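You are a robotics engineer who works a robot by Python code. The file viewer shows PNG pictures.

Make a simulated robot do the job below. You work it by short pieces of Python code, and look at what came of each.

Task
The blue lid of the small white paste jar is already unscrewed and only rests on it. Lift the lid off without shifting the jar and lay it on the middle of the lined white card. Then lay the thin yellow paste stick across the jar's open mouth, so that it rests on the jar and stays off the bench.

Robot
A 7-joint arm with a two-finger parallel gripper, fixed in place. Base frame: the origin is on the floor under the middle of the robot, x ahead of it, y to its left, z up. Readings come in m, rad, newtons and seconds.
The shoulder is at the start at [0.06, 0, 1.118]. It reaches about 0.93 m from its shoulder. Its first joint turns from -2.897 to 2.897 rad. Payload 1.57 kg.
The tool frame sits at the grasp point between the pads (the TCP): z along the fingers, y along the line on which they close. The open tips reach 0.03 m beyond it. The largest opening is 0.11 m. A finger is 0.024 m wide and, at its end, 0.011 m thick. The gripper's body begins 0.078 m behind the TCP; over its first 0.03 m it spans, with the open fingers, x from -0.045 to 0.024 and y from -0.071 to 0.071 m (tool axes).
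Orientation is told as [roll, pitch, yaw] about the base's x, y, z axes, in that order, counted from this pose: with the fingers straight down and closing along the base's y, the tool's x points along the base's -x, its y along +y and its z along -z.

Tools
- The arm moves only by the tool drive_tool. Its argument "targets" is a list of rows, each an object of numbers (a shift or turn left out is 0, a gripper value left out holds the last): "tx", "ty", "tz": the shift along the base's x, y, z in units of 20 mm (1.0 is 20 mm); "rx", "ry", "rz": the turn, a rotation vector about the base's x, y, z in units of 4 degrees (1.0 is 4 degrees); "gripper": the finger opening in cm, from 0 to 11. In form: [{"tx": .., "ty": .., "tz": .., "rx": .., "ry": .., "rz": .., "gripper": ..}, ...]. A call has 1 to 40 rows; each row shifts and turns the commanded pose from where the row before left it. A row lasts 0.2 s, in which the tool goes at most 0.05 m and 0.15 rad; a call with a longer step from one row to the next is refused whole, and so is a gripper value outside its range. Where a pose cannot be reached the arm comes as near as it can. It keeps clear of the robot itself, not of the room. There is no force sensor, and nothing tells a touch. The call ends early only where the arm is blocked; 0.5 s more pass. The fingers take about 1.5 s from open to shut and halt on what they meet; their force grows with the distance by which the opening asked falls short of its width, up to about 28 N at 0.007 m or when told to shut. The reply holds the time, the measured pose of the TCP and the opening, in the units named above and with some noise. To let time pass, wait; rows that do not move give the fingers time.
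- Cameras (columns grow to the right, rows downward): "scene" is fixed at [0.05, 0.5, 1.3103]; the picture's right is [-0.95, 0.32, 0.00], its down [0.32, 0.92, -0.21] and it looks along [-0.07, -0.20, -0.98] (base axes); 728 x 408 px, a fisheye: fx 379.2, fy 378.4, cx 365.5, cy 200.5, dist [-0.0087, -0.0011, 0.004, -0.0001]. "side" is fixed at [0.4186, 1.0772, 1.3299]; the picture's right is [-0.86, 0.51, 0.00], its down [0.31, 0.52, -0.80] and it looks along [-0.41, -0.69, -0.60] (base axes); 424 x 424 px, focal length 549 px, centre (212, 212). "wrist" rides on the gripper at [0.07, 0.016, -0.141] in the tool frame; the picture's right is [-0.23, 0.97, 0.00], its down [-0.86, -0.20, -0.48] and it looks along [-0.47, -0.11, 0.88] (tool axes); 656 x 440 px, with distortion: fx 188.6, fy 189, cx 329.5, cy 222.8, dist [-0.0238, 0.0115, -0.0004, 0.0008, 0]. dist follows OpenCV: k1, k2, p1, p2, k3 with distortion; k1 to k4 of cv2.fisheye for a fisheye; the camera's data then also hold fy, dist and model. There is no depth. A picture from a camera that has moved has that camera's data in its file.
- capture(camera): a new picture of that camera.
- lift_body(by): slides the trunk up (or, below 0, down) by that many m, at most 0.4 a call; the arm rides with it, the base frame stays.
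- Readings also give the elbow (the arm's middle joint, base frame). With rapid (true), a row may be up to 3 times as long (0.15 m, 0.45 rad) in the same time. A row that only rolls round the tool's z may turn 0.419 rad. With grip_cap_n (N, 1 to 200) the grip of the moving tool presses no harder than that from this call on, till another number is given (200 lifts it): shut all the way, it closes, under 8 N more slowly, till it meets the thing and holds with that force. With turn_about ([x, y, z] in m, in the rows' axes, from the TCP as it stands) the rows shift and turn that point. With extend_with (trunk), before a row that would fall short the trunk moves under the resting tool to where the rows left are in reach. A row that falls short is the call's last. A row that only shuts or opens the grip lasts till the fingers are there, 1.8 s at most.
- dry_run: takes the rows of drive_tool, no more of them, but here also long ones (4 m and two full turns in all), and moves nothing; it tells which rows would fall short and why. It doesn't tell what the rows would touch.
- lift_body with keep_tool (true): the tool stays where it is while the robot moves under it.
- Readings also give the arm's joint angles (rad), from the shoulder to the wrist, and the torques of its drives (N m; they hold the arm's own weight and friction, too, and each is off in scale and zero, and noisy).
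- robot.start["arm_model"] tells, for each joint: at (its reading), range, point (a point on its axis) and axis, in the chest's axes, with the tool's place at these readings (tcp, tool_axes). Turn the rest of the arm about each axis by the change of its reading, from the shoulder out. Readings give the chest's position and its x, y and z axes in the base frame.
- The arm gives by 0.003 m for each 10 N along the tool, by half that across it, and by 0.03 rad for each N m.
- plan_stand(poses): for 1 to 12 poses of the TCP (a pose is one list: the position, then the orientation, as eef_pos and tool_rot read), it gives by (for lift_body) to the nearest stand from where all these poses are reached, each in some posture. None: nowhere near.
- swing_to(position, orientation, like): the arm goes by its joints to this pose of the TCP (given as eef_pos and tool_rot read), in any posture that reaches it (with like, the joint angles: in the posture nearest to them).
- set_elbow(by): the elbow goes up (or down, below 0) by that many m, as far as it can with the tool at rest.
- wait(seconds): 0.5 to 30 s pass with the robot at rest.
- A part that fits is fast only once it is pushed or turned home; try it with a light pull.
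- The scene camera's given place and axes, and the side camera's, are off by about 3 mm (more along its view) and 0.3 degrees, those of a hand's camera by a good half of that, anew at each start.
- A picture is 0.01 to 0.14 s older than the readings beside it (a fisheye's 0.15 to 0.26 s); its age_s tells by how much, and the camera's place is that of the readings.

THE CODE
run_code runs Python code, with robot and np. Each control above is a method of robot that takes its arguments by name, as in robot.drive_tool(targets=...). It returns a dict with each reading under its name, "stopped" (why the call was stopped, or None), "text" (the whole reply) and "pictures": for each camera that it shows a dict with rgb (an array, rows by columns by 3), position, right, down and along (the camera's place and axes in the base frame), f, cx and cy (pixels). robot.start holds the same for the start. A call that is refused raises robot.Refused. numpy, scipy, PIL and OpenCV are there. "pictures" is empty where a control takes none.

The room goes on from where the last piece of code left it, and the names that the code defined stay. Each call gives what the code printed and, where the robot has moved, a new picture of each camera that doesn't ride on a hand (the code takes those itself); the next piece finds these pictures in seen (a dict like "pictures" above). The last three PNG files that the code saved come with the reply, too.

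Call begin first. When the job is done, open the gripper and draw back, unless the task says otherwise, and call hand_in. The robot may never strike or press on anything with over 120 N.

Request:
begin()

```text
The code runs in /workdir/runs/start0.
time_s: 0.0
eef_pos: [-0.0364, 0.4461, 1.053]
tool_rot: [0.0, 0.0, 0.001]
gripper_width: 0.1103
joint angles: [-1.782, 0.009, 0.421, 1.529, 0.0, 1.183, 1.782]
joint torques: [-0.13, -17.93, -11.23, -5.7, -0.02, 0.02, 0.04]
elbow: [0.0408, 0.0989, 1.4002]
trunk travel left (down, up): [-0.525, 0.065]
chest position: [-0.0002, 0.0004, 1.1175]
chest axes: [[1.0, 0.0, 0.0], [0.0, 1.0, -0.0001], [0.0, 0.0001, 1.0]]
at 0 s; pictures: scene, side
```

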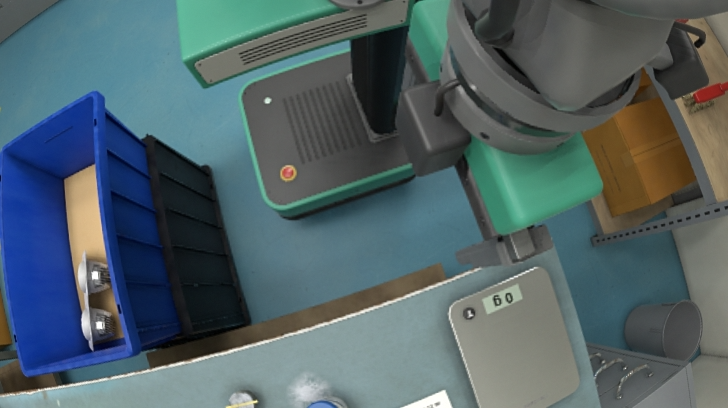

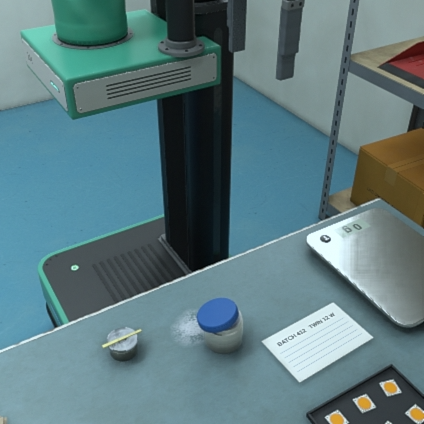

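```python
import numpy as np, cv2
from PIL import Image
for k,v in robot.start.items():
    if k not in('pictures',): print(k, v)
def save(p,name,scale=2,crop=None):
    im=p['rgb'] if isinstance(p,dict) else p
    if crop: im=im[crop[1]:crop[3],crop[0]:crop[2]]
    im=cv2.resize(im,None,fx=scale,fy=scale,interpolation=cv2.INTER_CUBIC)
    Image.fromarray(im).save(name)
for c,p in robot.start['pictures'].items():
    print(c,{k:v for k,v in p.items() if k!='rgb'})
w=robot.capture(camera='wrist')
print({k:v for k,v in w['pictures']['wrist'].items() if k!='rgb'})
save(w['pictures']['wrist'],'w.png',2)
save(robot.start['pictures']['side'],'s.png',4,(80,240,400,424))
```

```text
stopped None
text time_s: 0.0
eef_pos: [-0.0364, 0.4461, 1.053]
tool_rot: [0.0, 0.0, 0.001]
gripper_width: 0.1103
joint angles: [-1.782, 0.009, 0.421, 1.529, 0.0, 1.183, 1.782]
joint torques: [-0.13, -17.93, -11.23, -5.7, -0.02, 0.02, 0.04]
elbow: [0.0408, 0.0989, 1.4002]
trunk travel left (down, up): [-0.525, 0.065]
chest position: [-0.0002, 0.0004, 1.1175]
chest axes: [[1.0, 0.0, 0.0], [0.0, 1.0, -0.0001], [0.0, 0.0001, 1.0]]
time_s 0.0
eef_pos [-0.0364, 0.4461, 1.053]
tool_rot [0.0, 0.0, 0.001]
gripper_width 0.1103
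joint angles [-1.782, 0.009, 0.421, 1.529, 0.0, 1.183, 1.782]
joint torques [-0.13, -17.93, -11.23, -5.7, -0.02, 0.02, 0.04]
elbow [0.0408, 0.0989, 1.4002]
trunk travel left (down, up) [-0.525, 0.065]
chest position [-0.0002, 0.0004, 1.1175]
chest axes [[1.0, 0.0, 0.0], [0.0, 1.0, -0.0001], [0.0, 0.0001, 1.0]]
arm_model {'at': [-1.78181, 0.00838, 0.42115, 1.52873, 0.0, 1.18333, 1.78163], 'range': [[-2.86234, 2.86234], [-1.46608, 2.05949], [-0.45379, 1.65806], [0.03491, 2.56563], [-1.46608, 1.46608], [-2.00713, 2.00713], [-3.00197, 3.00197]], 'point': [[0.06, -0.0001, -0.164], [0.0601, -0.0002, 0.0001], [0.0598, 0.0011, 0.1565], [0.0391, 0.0977, 0.2832], [-0.0207, 0.3767, 0.2069], [-0.0356, 0.4466, 0.1778], [-0.0356, 0.4466, 0.1078]], 'axis': [[0.0, 0.0001, -1.0], [-0.9778, -0.2094, 0.0], [-0.9778, -0.2094, 0.0], [-0.9778, -0.2094, 0.0], [0.0791, -0.3693, -0.9259], [-0.9778, -0.2094, 0.0], [0.0, 0.0002, -1.0]], 'slides': [False, False, False, False, False, False, False], 'tcp': [-0.0356, 0.4467, -0.0652], 'tool_axes': [[-1.0, -0.0001, 0.0], [-0.0001, 1.0, 0.0002], [0.0, 0.0002, -1.0]]}
scene {'position': array([0.05  , 0.5   , 1.3103]), 'right': array([-0.9461,  0.324 ,  0.    ]), 'down': array([ 0.3167,  0.9247, -0.2111]), 'along': array([-0.0684, -0.1997, -0.9775]), 'f': 379.2, 'cx': 365.5, 'cy': 200.5, 'fy': 378.4, 'dist': array([-0.0087, -0.0011,  0.004 , -0.0001]), 'model': 'fisheye', 'age_s': 0.224}
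wrist {'position': array([-0.1067,  0.464 ,  1.1937]), 'right': array([ 2.268e-01,  9.740e-01, -1.000e-04]), 'down': array([ 0.8555, -0.1992,  0.4779]), 'along': array([ 0.4655, -0.1084, -0.8784]), 'f': 188.6, 'cx': 329.5, 'cy': 222.8, 'fy': 189.0, 'dist': array([-0.0238,  0.0115, -0.0004,  0.0008,  0.    ]), 'model': 'radial', 'age_s': 0.11}
side {'position': array([0.4186, 1.0772, 1.3299]), 'right': array([-0.8591,  0.5117,  0.    ]), 'down': array([ 0.3071,  0.5156, -0.7999]), 'along': array([-0.4093, -0.6872, -0.6001]), 'f': 549.4, 'cx': 212.0, 'cy': 212.0, 'age_s': 0.104}
{'position': array([-0.1067,  0.464 ,  1.1937]), 'right': array([ 2.268e-01,  9.740e-01, -1.000e-04]), 'down': array([ 0.8555, -0.1992,  0.4779]), 'along': array([ 0.4655, -0.1084, -0.8784]), 'f': 188.6, 'cx': 329.5, 'cy': 222.8, 'fy': 189.0, 'dist': array([-0.0238,  0.0115, -0.0004,  0.0008,  0.    ]), 'model': 'radial', 'age_s': 0.11}
at 0 s; pictures: w.png, s.png
```

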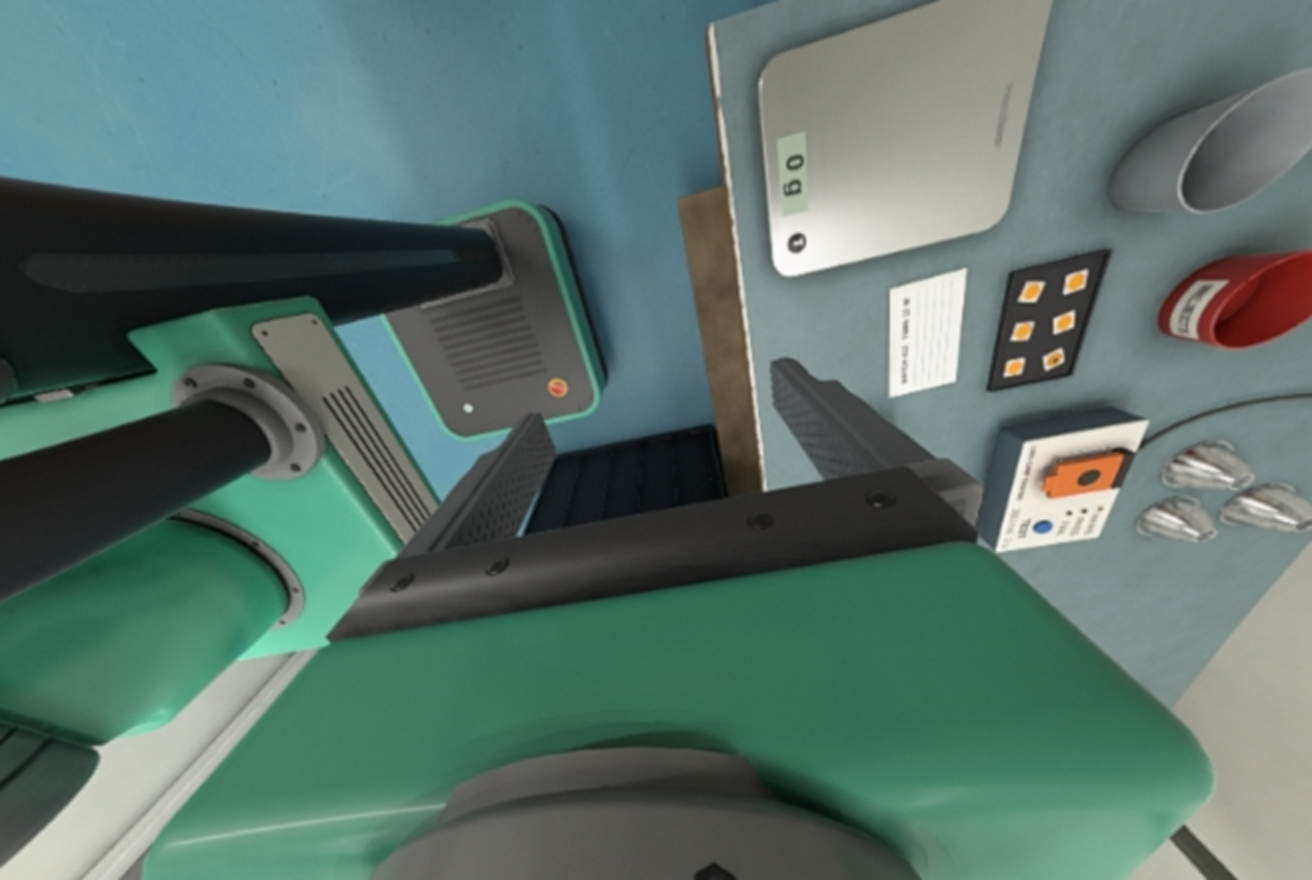

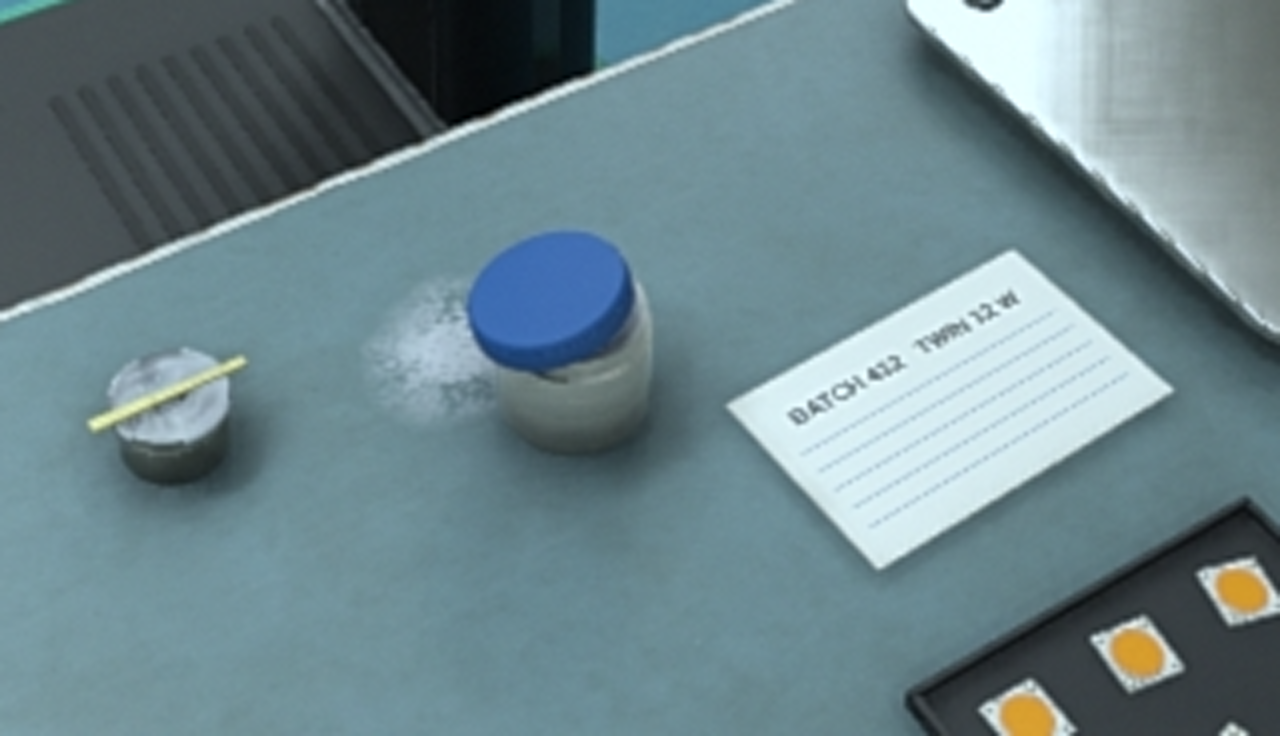

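```python
def KD(p):
    K=np.array([[p['f'],0,p['cx']],[0,p.get('fy',p['f']),p['cy']],[0,0,1.]])
    return K,np.array(p.get('dist',np.zeros(5)),float)
def Rm(p): return np.array([p['right'],p['down'],p['along']],float)
def ray(p,uv):
    K,D=KD(p); pt=np.array(uv,float).reshape(-1,1,2)
    if p.get('model')=='fisheye': n=cv2.fisheye.undistortPoints(pt,K,D)
    else: n=cv2.undistortPointsIter(pt,K,D,None,None,(3,50,1e-9))
    n=n.reshape(-1,2); d=np.c_[n,np.ones(len(n))]@Rm(p)
    d/=np.linalg.norm(d,axis=1)[:,None]
    return d if np.ndim(uv)>1 else d[0]
def proj(p,X):
    X=np.array(X,float); c=(X.reshape(-1,3)-p['position'])@Rm(p).T
    K,D=KD(p)
    if p.get('model')=='fisheye': u,_=cv2.fisheye.projectPoints(c.reshape(-1,1,3),np.zeros(3),np.zeros(3),K,D)
    else: u,_=cv2.projectPoints(c,np.zeros(3),np.zeros(3),K,D)
    u=u.reshape(-1,2); return u if X.ndim>1 else u[0]
def onz(p,uv,z):
    d=ray(p,uv); t=(z-p['position'][2])/d[...,2]
    return p['position']+d*np.asarray(t)[...,None]
def tri(*obs):
    A=np.zeros((3,3));b=np.zeros(3)
    for p,uv in obs:
        d=ray(p,uv);M=np.eye(3)-np.outer(d,d);A+=M;b+=M@p['position']
    X=np.linalg.solve(A,b)
    return X,[np.round(proj(p,X)-uv,1) for p,uv in obs]
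S0=robot.start['pictures']['side'];C0=robot.start['pictures']['scene'];W0=w['pictures']['wrist']
def s4(u,v): return ((u+.5)/4-.5+80,(v+.5)/4-.5+240)
def w2(u,v): return ((u+.5)/2-.5,(v+.5)/2-.5)
for a,b in [((727,406),(890,397)),((1014,250),(890,289)),((1174,390),(967,268)),((879,570),(956,381))]:
    print(tri((S0,s4(*a)),(W0,w2(*b))))
save(C0,'c.png',5,(210,350,470,408))
```

```text
(array([0.11981166, 0.70164755, 0.7611028 ]), [array([-0.3, -0. ]), array([ 0.1, -0.1])])
(array([-0.00796284,  0.69538618,  0.76028233]), [array([-0.4,  0. ]), array([ 0.2, -0.2])])
(array([-0.01096515,  0.77214524,  0.7614331 ]), [array([-0.1,  0. ]), array([ 0.1, -0. ])])
(array([0.1165004 , 0.77802454, 0.76157818]), [array([-0.1,  0. ]), array([ 0.1, -0. ])])
at 0 s; pictures: c.png
```

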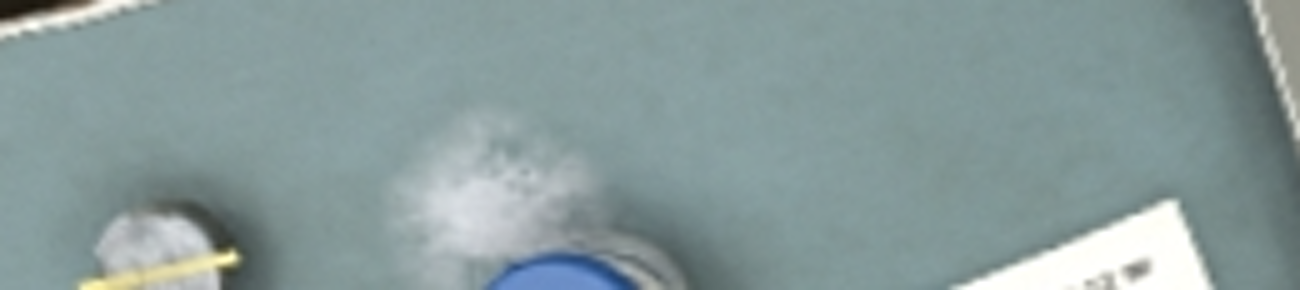

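```python
def c5(u,v): return ((u+.5)/5-.5+210,(v+.5)/5-.5+350)
print('stick',tri((S0,s4(92,427)),(C0,c5(80,289))),tri((S0,s4(246,361)),(C0,c5(238,257))))
print('card',tri((S0,s4(1014,250)),(C0,c5(1175,200))))
print('jar base',onz(S0,s4(578,400),.761))
for z in (.80,.81,.82,.83): print(z,onz(S0,s4(549,290),z))
print('cup',onz(S0,s4(175,445),.761))
print(robot.plan_stand(poses=[[0.17,0.69,0.82,0,0,0],[0.054,0.737,0.785,0,0,0],[0.28,0.65,0.79,0,0,0],[0.17,0.69,0.95,0,0,0]])['text'])
```

```text
stick (array([0.30776224, 0.62171557, 0.784412  ]), [array([-1.1, -0.2]), array([0.9, 0.2])]) (array([0.2551142 , 0.62219548, 0.78445566]), [array([-0.9, -0.1]), array([0.8, 0.2])])
card (array([-0.00678767,  0.69621393,  0.76146158]), [array([-0.6,  0.1]), array([0.5, 0.1])])
jar base [0.16023605 0.67463213 0.761     ]
0.8 [0.162163   0.65896875 0.8       ]
0.81 [0.16700235 0.66686139 0.81      ]
0.82 [0.1718417  0.67475404 0.82      ]
0.83 [0.17668104 0.68264668 0.83      ]
cup [0.28168233 0.62379878 0.761     ]
by: None
at 0 s; pictures: scene, side
```

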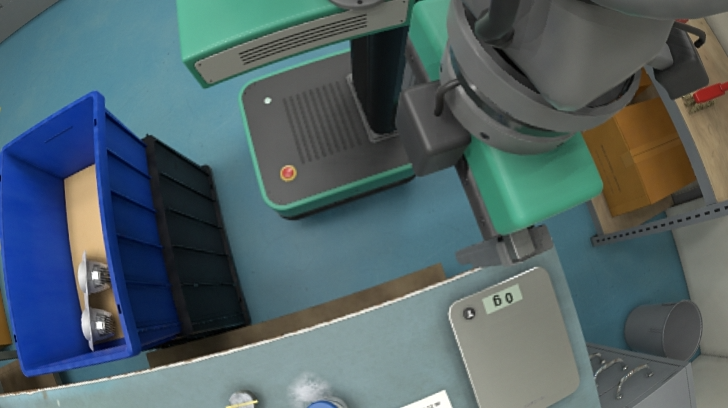

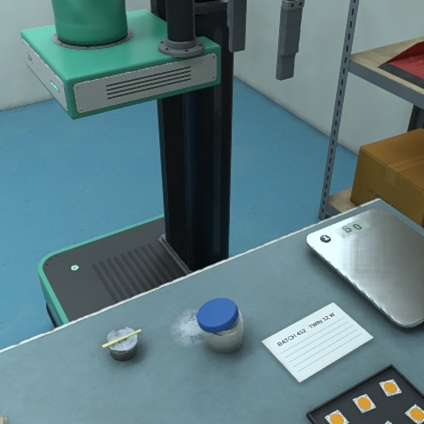

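```python
from scipy.spatial.transform import Rotation as Rot
for name,p in dict(jar=[0.17,0.68,0.82],card=[0.054,0.737,0.79],stick=[0.281,0.622,0.81],above=[0.17,0.68,0.9]).items():
    for roll in (0,5,10,15,20,30,45):
        r=robot.plan_stand(poses=[p+[np.radians(roll),0,0]])
        print(name,roll,r['text'])
```

```text
jar 0 by: None
jar 5 by: None
jar 10 by: 0.0
jar 15 by: 0.0
jar 20 by: 0.0
jar 30 by: -0.1
jar 45 by: 0.0
card 0 by: None
card 5 by: None
card 10 by: None
card 15 by: None
card 20 by: -0.1
card 30 by: -0.1
card 45 by: -0.1
stick 0 by: None
stick 5 by: 0.0
stick 10 by: 0.0
stick 15 by: 0.0
stick 20 by: 0.0
stick 30 by: 0.0
stick 45 by: 0.0
above 0 by: None
above 5 by: None
above 10 by: 0.0
above 15 by: 0.0
above 20 by: 0.0
above 30 by: 0.0
above 45 by: 0.0
at 0 s; pictures: scene, side
```

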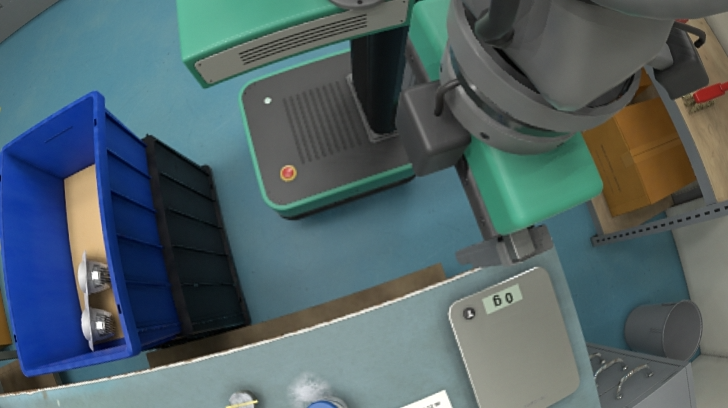

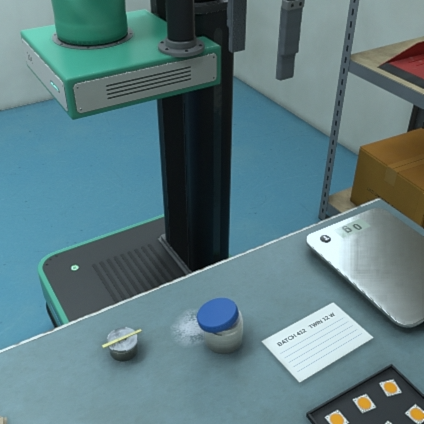

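```python
R0=np.diag([-1.,1,-1])
def Rof(rpy): return Rot.from_euler('xyz',rpy).as_matrix()@R0
def rpyof(R): return Rot.from_matrix(R@R0).as_euler('xyz')
def Rlean(az,lean):
    # fingers lean by 'lean' deg toward azimuth az (deg); closing axis horizontal, across az; camera on near side
    return (Rot.from_euler('z',az,degrees=True)*Rot.from_euler('y',-lean,degrees=True)).as_matrix()@R0
st={'p':np.array(robot.start['eef_pos']),'R':Rof(robot.start['tool_rot'])}
def upd(r):
    st['p']=np.array(r['eef_pos']);st['R']=Rof(r['tool_rot']);st['r']=r
def show(r):
    print('t',r['time_s'],'pos',r['eef_pos'],'rot',np.round(np.degrees(r['tool_rot']),1),'w',r['gripper_width'],'stop',r['stopped'],'q',r['joint angles'])
def rows_to(p,R=None,step=0.02,astep=5,grip=None,p0=None,R0_=None):
    p0=st['p'] if p0 is None else p0; Rc=st['R'] if R0_ is None else R0_
    dp=np.array(p,float)-p0
    rv=np.zeros(3) if R is None else np.degrees(Rot.from_matrix(R@Rc.T).as_rotvec())
    n=int(max(1,np.ceil(np.linalg.norm(dp)/step),np.ceil(np.linalg.norm(rv)/astep)))
    row=dict(zip(['tx','ty','tz','rx','ry','rz'],map(float,np.r_[dp/0.02/n,rv/4/n])))
    if grip is not None: row['gripper']=grip
    return [dict(row) for _ in range(n)]
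def go(p,R=None,step=0.02,astep=5,grip=None,**kw):
    rows=rows_to(p,R,step,astep,grip)
    for i in range(0,len(rows),40):
        r=robot.drive_tool(targets=rows[i:i+40],**kw); upd(r)
        if r['stopped']: print(r['text']); break
    show(r); return r
def dry(p,R=None):
    print(robot.dry_run(targets=rows_to(p,R,0.04,8))['text'])
def cap(c='wrist'):
    r=robot.capture(camera=c); return r['pictures'][c]
r=robot.lift_body(by=-0.1); upd(r); show(r)
print(Rlean(90,10))
dry([0.16,0.60,0.92],Rlean(82,5))
```

```text
t 1.8 pos [-0.0363, 0.4477, 0.9527] rot [0.1 0.  0.1] w 0.1103 stop None q [-1.782, 0.007, 0.424, 1.525, 0.0, 1.183, 1.782]
[[-1.66533454e-16 -1.00000000e+00  1.38777878e-17]
 [-9.84807753e-01  1.66533454e-16  1.73648178e-01]
 [-1.73648178e-01  1.38777878e-17 -9.84807753e-01]]
every row is in reach
at 2 s; pictures: scene, side
```

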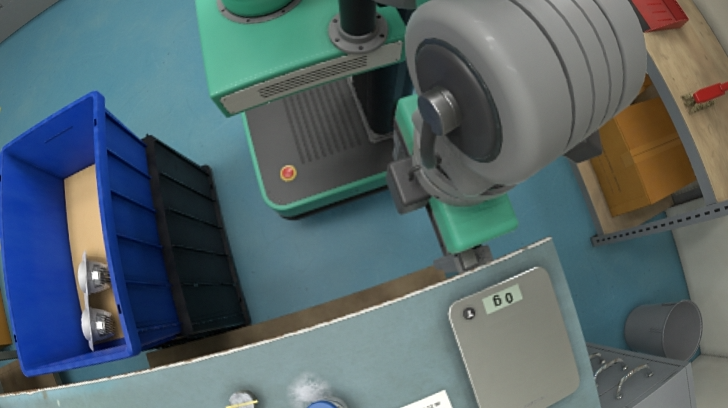

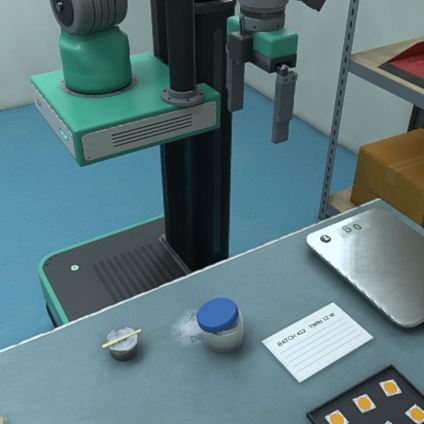

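```python
go([0.0,0.55,0.90],Rlean(60,0))
go([0.16,0.62,0.90],Rlean(82,5))
V=[]
V.append(cap()); save(V[-1],'w.png',2)
```

```text
t 4.7 pos [0.001, 0.5492, 0.899] rot [-0.3  0.2 59.8] w 0.1103 stop None q [-1.681, 0.401, 0.374, 1.18, 0.007, 1.192, 0.627]
t 7.0 pos [0.1599, 0.6212, 0.9005] rot [ 0.3 -5.  82. ] w 0.1103 stop None q [-1.407, 0.639, 0.281, 0.929, -0.021, 1.204, -0.007]
at 7 s; pictures: scene, side, w.png
```

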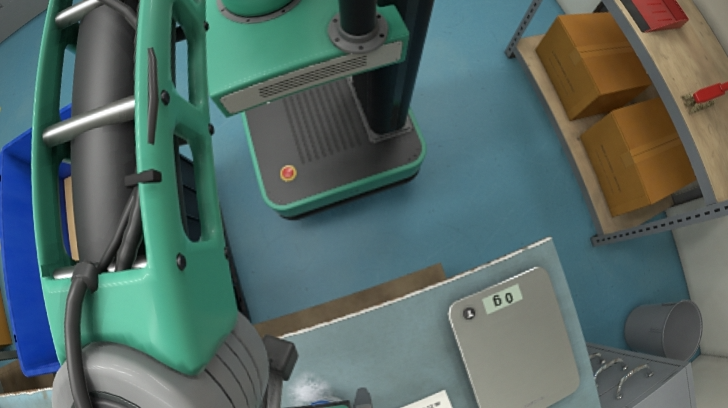

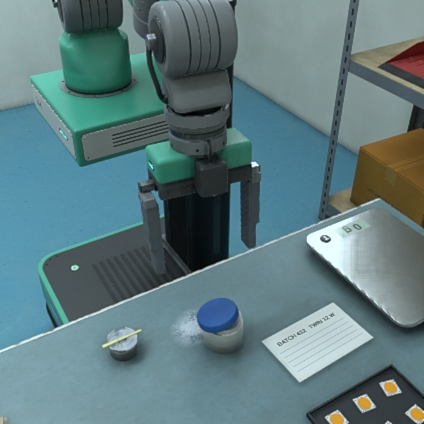

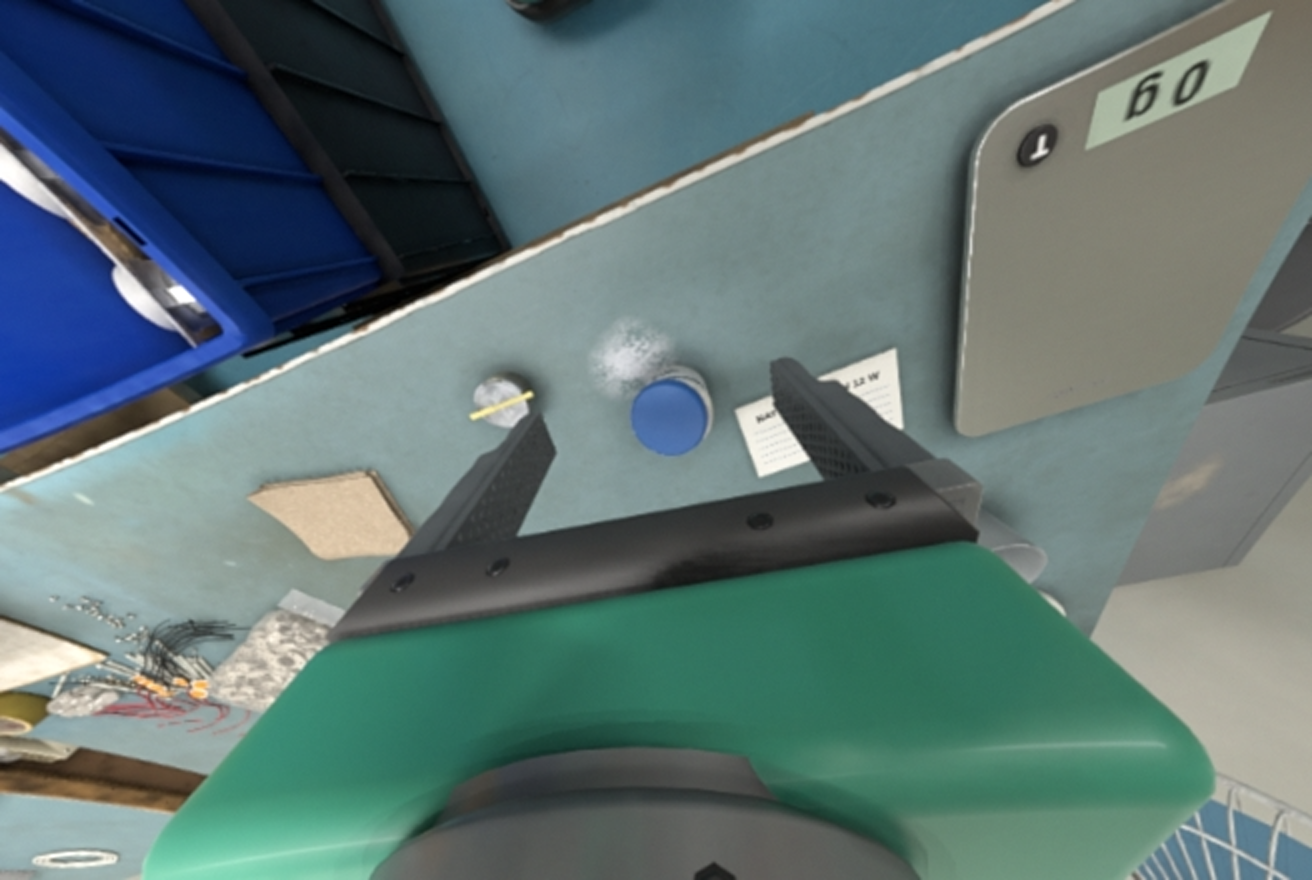

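```python
SV=[cap('side') for i in range(6)]
Savg=dict(SV[0]); Savg['rgb']=np.mean([s['rgb'] for s in SV],0).astype(np.uint8)
def zoom(p,X,name,half=40,scale=10):
    u=np.round(proj(p,X)).astype(int); c=(max(0,u[0]-half),max(0,u[1]-half),u[0]+half,u[1]+half)
    im=p['rgb'][c[1]:c[3],c[0]:c[2]]
    im=cv2.resize(im,None,fx=scale,fy=scale,interpolation=cv2.INTER_CUBIC)
    if name: Image.fromarray(im).save(name)
    return im,c
J=np.array([0.165,0.675,0.80])
go([0.155,0.615,0.85],Rlean(82,35))
V.append(cap())
a,c=zoom(V[-1],J,None,35,10);b,c2=zoom(V[0],J,None,35,10);print(c,c2)
Image.fromarray(np.hstack([a,b])).save('z.png')
print(zoom(Savg,J,'s.png',40,10)[1])
save(V[-1],'w.png',2)
```

```text
t 8.8 pos [0.155, 0.6138, 0.851] rot [  0.1 -35.4  82.1] w 0.1103 stop None q [-1.41, 0.201, 0.606, 1.447, -0.012, 0.274, -0.016]
(np.int64(295), np.int64(169), np.int64(365), np.int64(239)) (np.int64(301), np.int64(178), np.int64(371), np.int64(248))
(np.int64(181), np.int64(281), np.int64(261), np.int64(361))
at 9 s; pictures: scene, side, z.png, s.png, w.png
```

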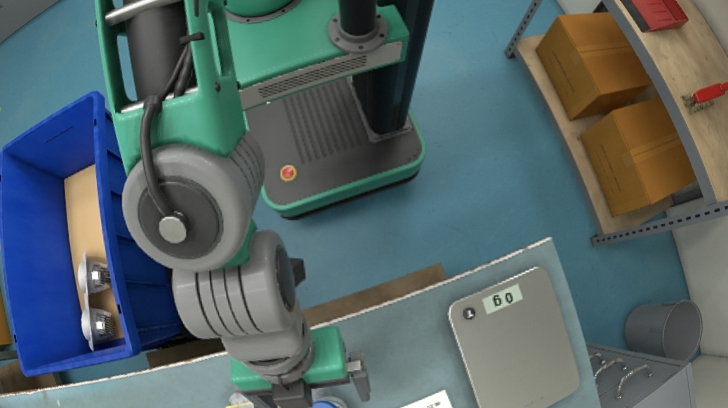

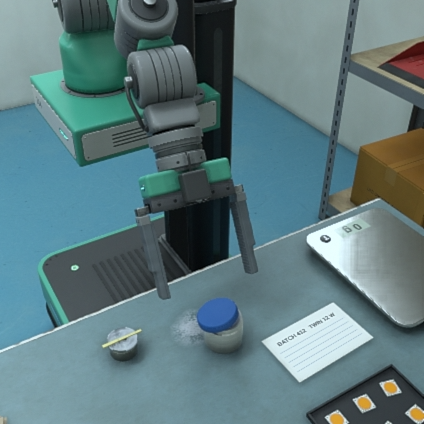

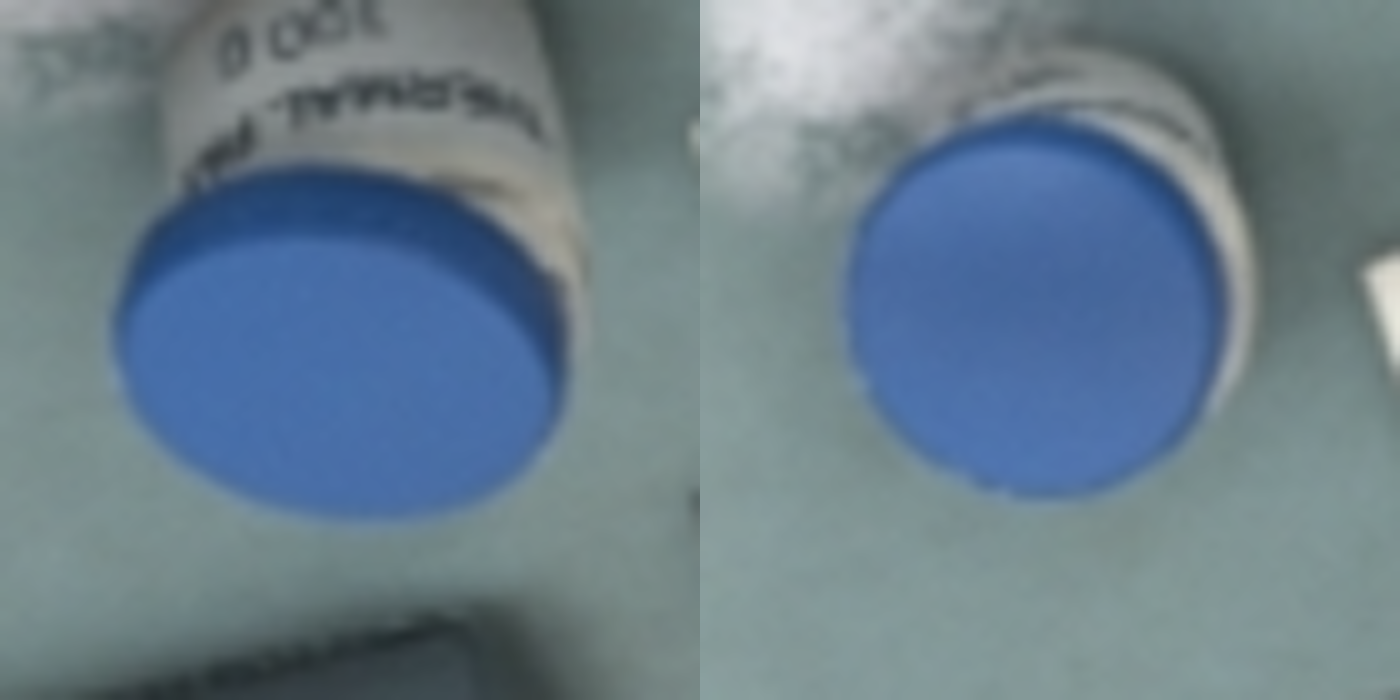

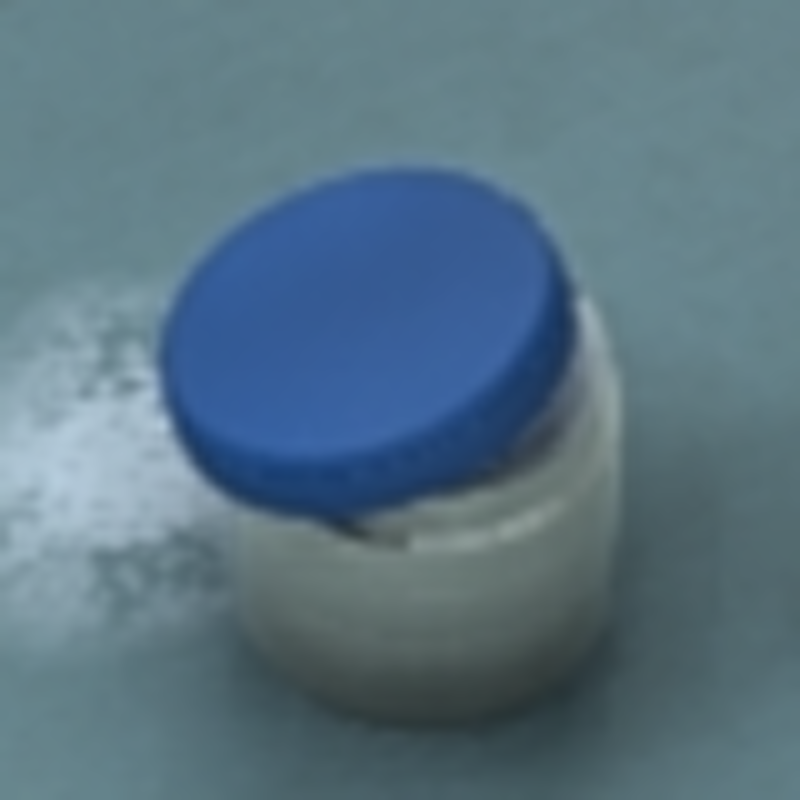

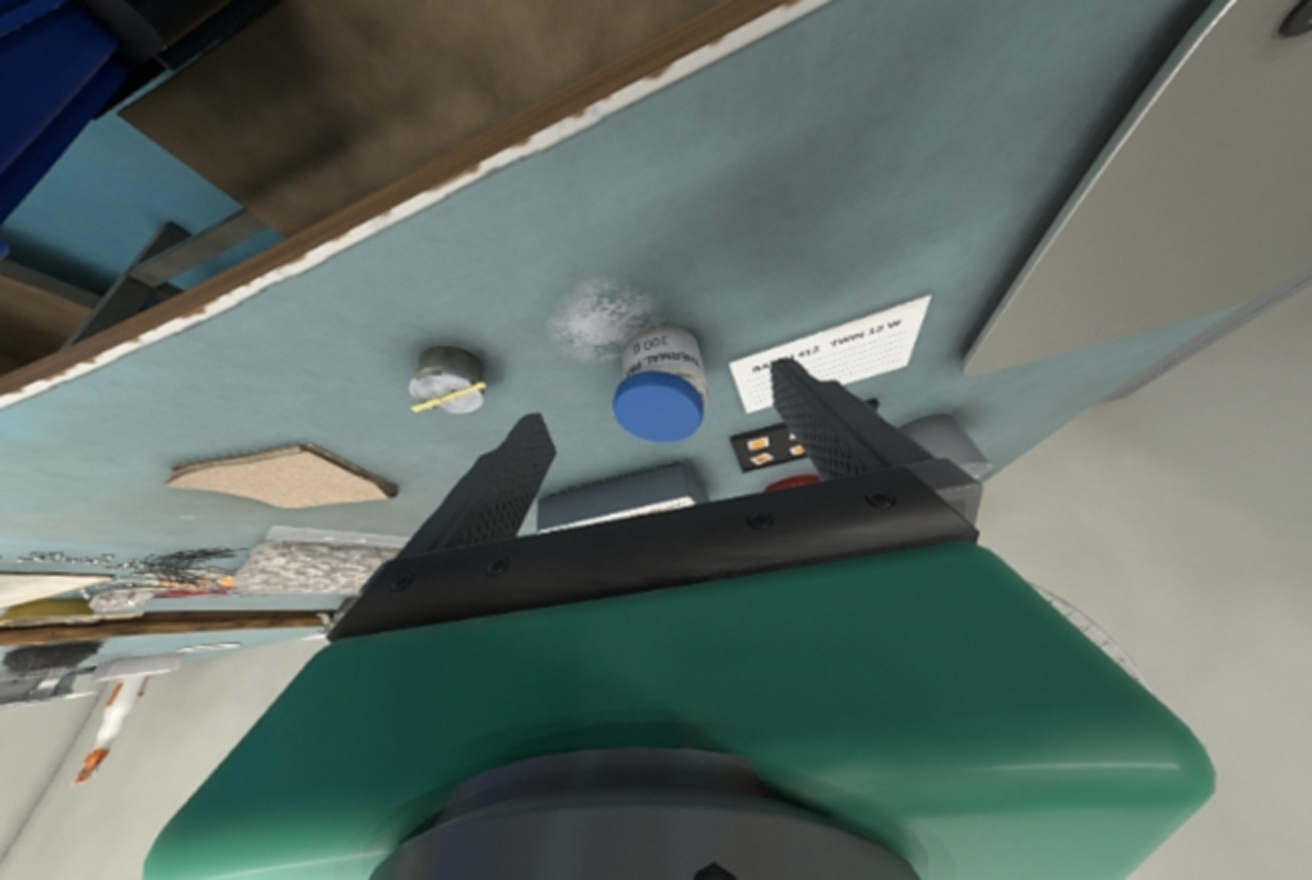

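```python
def viewpose(X,az,lean,back,z):
    return np.array([X[0]-back*np.cos(np.radians(az)),X[1]-back*np.sin(np.radians(az)),z]),Rlean(az,lean)
ims=[]
for az,lean,back,z in [(85,55,0.075,0.835),(50,45,0.06,0.86),(125,45,0.06,0.86)]:
    p,R=viewpose(J,az,lean,back,z)
    print(robot.dry_run(targets=rows_to(p,R,0.04,8))['text'])
    go(p,R,astep=4); robot.wait(seconds=0.5)
    V.append(cap()); a,c=zoom(V[-1],J-[0,0,0.005],None,42,7); ims.append(a); print(c)
Image.fromarray(np.hstack(ims)).save('z.png')
```

```text
every row is in reach
t 10.5 pos [0.1588, 0.5997, 0.8334] rot [ -0.8 -54.9  85.7] w 0.1103 stop None q [-1.358, 0.096, 0.778, 1.623, -0.101, -0.309, -0.11]
(np.int64(288), np.int64(153), np.int64(372), np.int64(237))
every row is in reach
t 13.4 pos [0.1237, 0.6303, 0.8629] rot [  0.2 -45.   49.3] w 0.1103 stop None q [-1.751, 0.326, 0.606, 1.318, 0.602, 0.272, 0.532]
(np.int64(285), np.int64(141), np.int64(369), np.int64(225))
every row is in reach
t 18.2 pos [0.2024, 0.6255, 0.8575] rot [ 1.000e-01 -4.500e+01  1.252e+02] w 0.1103 stop None q [-1.005, 0.536, 0.524, 1.119, -0.81, 0.442, -0.623]
(np.int64(288), np.int64(144), np.int64(372), np.int64(228))
at 19 s; pictures: scene, side, z.png
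```

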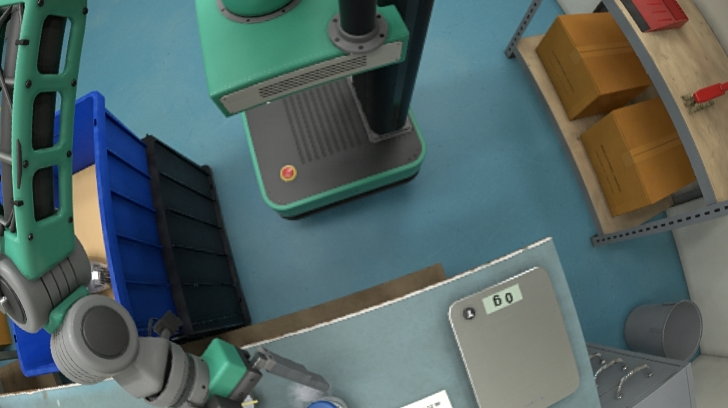

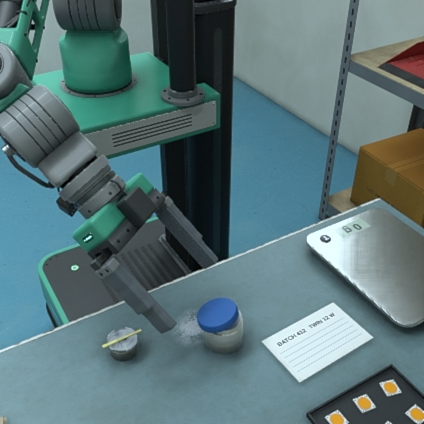

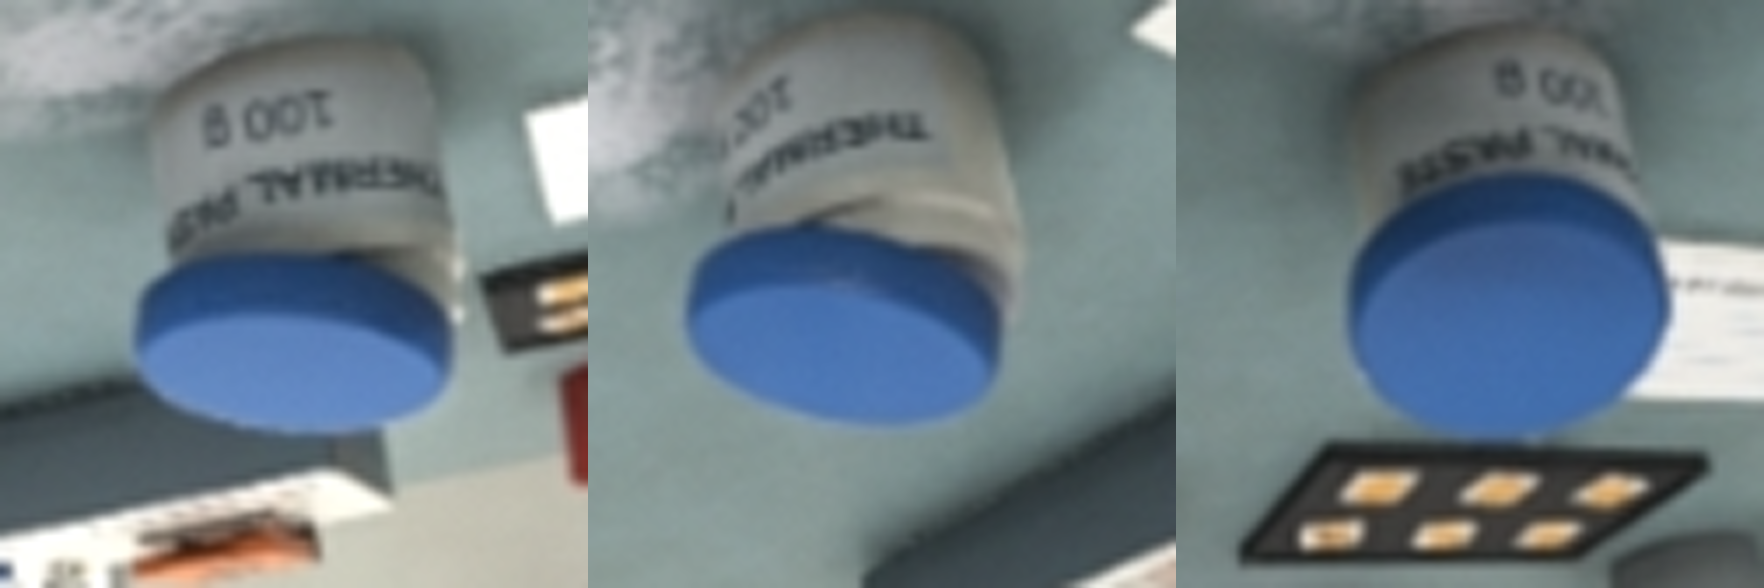

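```python
from scipy.optimize import least_squares
from scipy.spatial import ConvexHull
def bluecontour(p,X,half=45,S=8):
    im,c=zoom(p,X,None,half,S); f=im.astype(float)
    b=(f[...,2]-0.5*(f[...,0]+f[...,1]))/(f.sum(2)/3+15)
    core=b>0.4
    n,l,s,_=cv2.connectedComponentsWithStats(core.astype(np.uint8)); k=1+np.argmax(s[1:,4])
    inside=np.median(b[l==k]); 
    m=(b>0.5*inside+0.02)&(cv2.dilate((l==k).astype(np.uint8),np.ones((25,25)))>0)
    cs,_=cv2.findContours(m.astype(np.uint8),cv2.RETR_EXTERNAL,cv2.CHAIN_APPROX_NONE)
    cc=max(cs,key=len)[:,0,:].astype(float)
    return ((cc+.5)/S-.5+np.array(c[:2]))[::12]
def frame(n):
    n=n/np.linalg.norm(n); a=np.cross([0,1,0],n); a/=np.linalg.norm(a); return a,np.cross(n,a),n
def circ(c,n,r,N=72):
    a,b,n=frame(np.array(n,float)); t=np.linspace(0,2*np.pi,N,endpoint=False)
    return np.array(c)+r*(np.cos(t)[:,None]*a+np.sin(t)[:,None]*b)
def lidpts(x):
    n=np.array([x[3],x[4],1.]);n/=np.linalg.norm(n)
    return np.r_[circ(x[:3],n,x[5]),circ(x[:3]-n*x[6],n,x[5])]
def hulld(uv,pts):
    h=ConvexHull(uv); return (pts@h.equations[:,:2].T+h.equations[:,2]).max(1)
L0=np.array([0.168,0.672,0.815])
views=V+[Savg]
cons=[bluecontour(p,L0) for p in views]
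def fitlid(views,cons,x0,wo=2.0):
    def res(x):
        P=lidpts(x[:7]);o=x[7:].reshape(-1,2)
        return np.concatenate([hulld(proj(p,P)+o[i],c) for i,(p,c) in enumerate(zip(views,cons))]+[o.ravel()*wo])
    s=least_squares(res,np.r_[x0,np.zeros(2*len(views))],x_scale=np.r_[[.001]*3,.02,.02,.001,.001,np.ones(2*len(views))],loss='soft_l1',f_scale=0.5)
    return s
s=fitlid(views,cons,[*L0,0.2,0,0.026,0.012]); print(s.x[:7].round(4),s.x[7:].reshape(-1,2).round(2),np.std(s.fun))
s2=fitlid(V,cons[:-1],s.x[:7]); print(s2.x[:7].round(4),s2.x[7:].reshape(-1,2).round(2),np.std(s2.fun))
LID=s2.x[:7]; LOFF=s2.x[7:].reshape(-1,2)
def overlay(p,X,sets,half=42,S=7,off=(0,0)):
    im,c=zoom(p,X,None,half,S); im=im.copy()
    for P,col in sets:
        for u in (proj(p,P)+off-np.array(c[:2])+.5)*S-.5: cv2.circle(im,(int(round(u[0])),int(round(u[1]))),1,col,-1)
    return im
ims=[overlay(p,J,[(lidpts(LID),(255,0,0))]) for p in views]
Image.fromarray(np.vstack([np.hstack(ims[:3]),np.hstack(ims[3:])])).save('z.png')
```

```text
[ 0.1667  0.6644  0.8096  0.2045 -0.2288  0.0264  0.0094] [[-0.02 -0.29]
 [ 0.36  0.27]
 [-0.5   1.1 ]
 [-1.25 -0.04]
 [ 0.5  -0.07]
 [-0.01  0.58]] 0.3300877201825921
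[ 0.1664  0.6635  0.8095  0.1933 -0.2611  0.0264  0.0081] [[ 0.09 -0.01]
 [ 0.47  0.23]
 [-0.49  0.8 ]
 [-0.85 -0.26]
 [ 0.03 -0.15]] 0.29593933032513564
at 19 s; pictures: z.png
```

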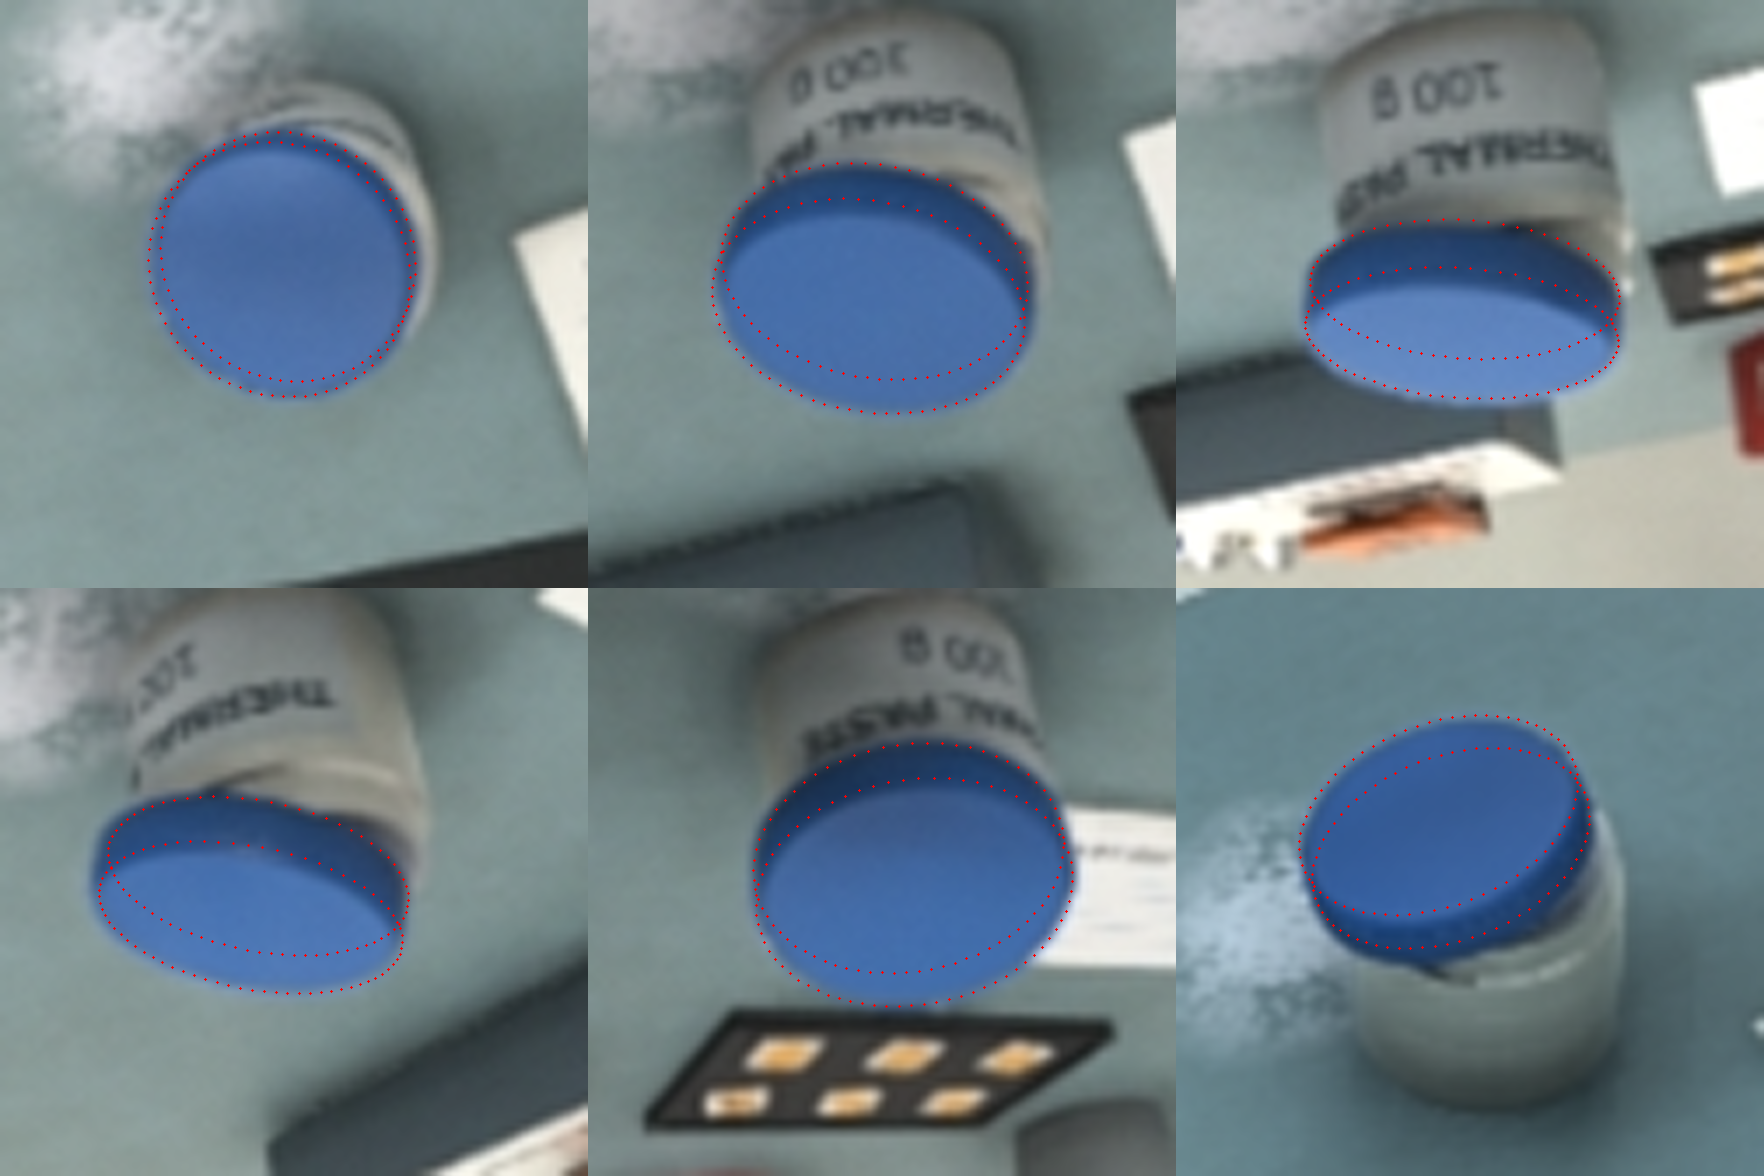

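```python
r=robot.wait(seconds=0.5); upd(r)
p=cap()
def tool2base(Pt,pos=None,R=None):
    return (st['p'] if pos is None else pos)+np.array(Pt)@(st['R'] if R is None else R).T
def tippts(wd,s):
    return np.array([[x,s*(wd/2+y),z] for x in(-.012,.012) for y in (0,.011) for z in (0.03,)]+[[x,s*wd/2,z] for x in (-.012,.012) for z in np.arange(-.02,.03,.005)])
ims=[]
for s_ in(-1,1):
    P=tool2base(tippts(.1103,s_))
    ims.append(overlay(p,tool2base([0,s_*.055,.015]),[(P,(255,0,0))],half=30,S=12))
Image.fromarray(np.hstack(ims)).save('f.png')
SA=cap('side'); ims=[]
for s_ in(-1,1):
    P=tool2base(tippts(.1103,s_))
    ims.append(overlay(SA,tool2base([0,s_*.055,.015]),[(P,(255,0,0))],half=30,S=12))
Image.fromarray(np.hstack(ims)).save('g.png')
ST=np.array([0.2815,0.622,0.784])
ims=[zoom(q,ST,None,28,10)[0] for q in V[:4]+[Savg]]+[zoom(V[4],ST,None,28,10)[0]]
Image.fromarray(np.vstack([np.hstack(ims[:3]),np.hstack(ims[3:])])).save('z.png')
```

```text
at 19 s; pictures: scene, side, f.png, g.png, z.png
```

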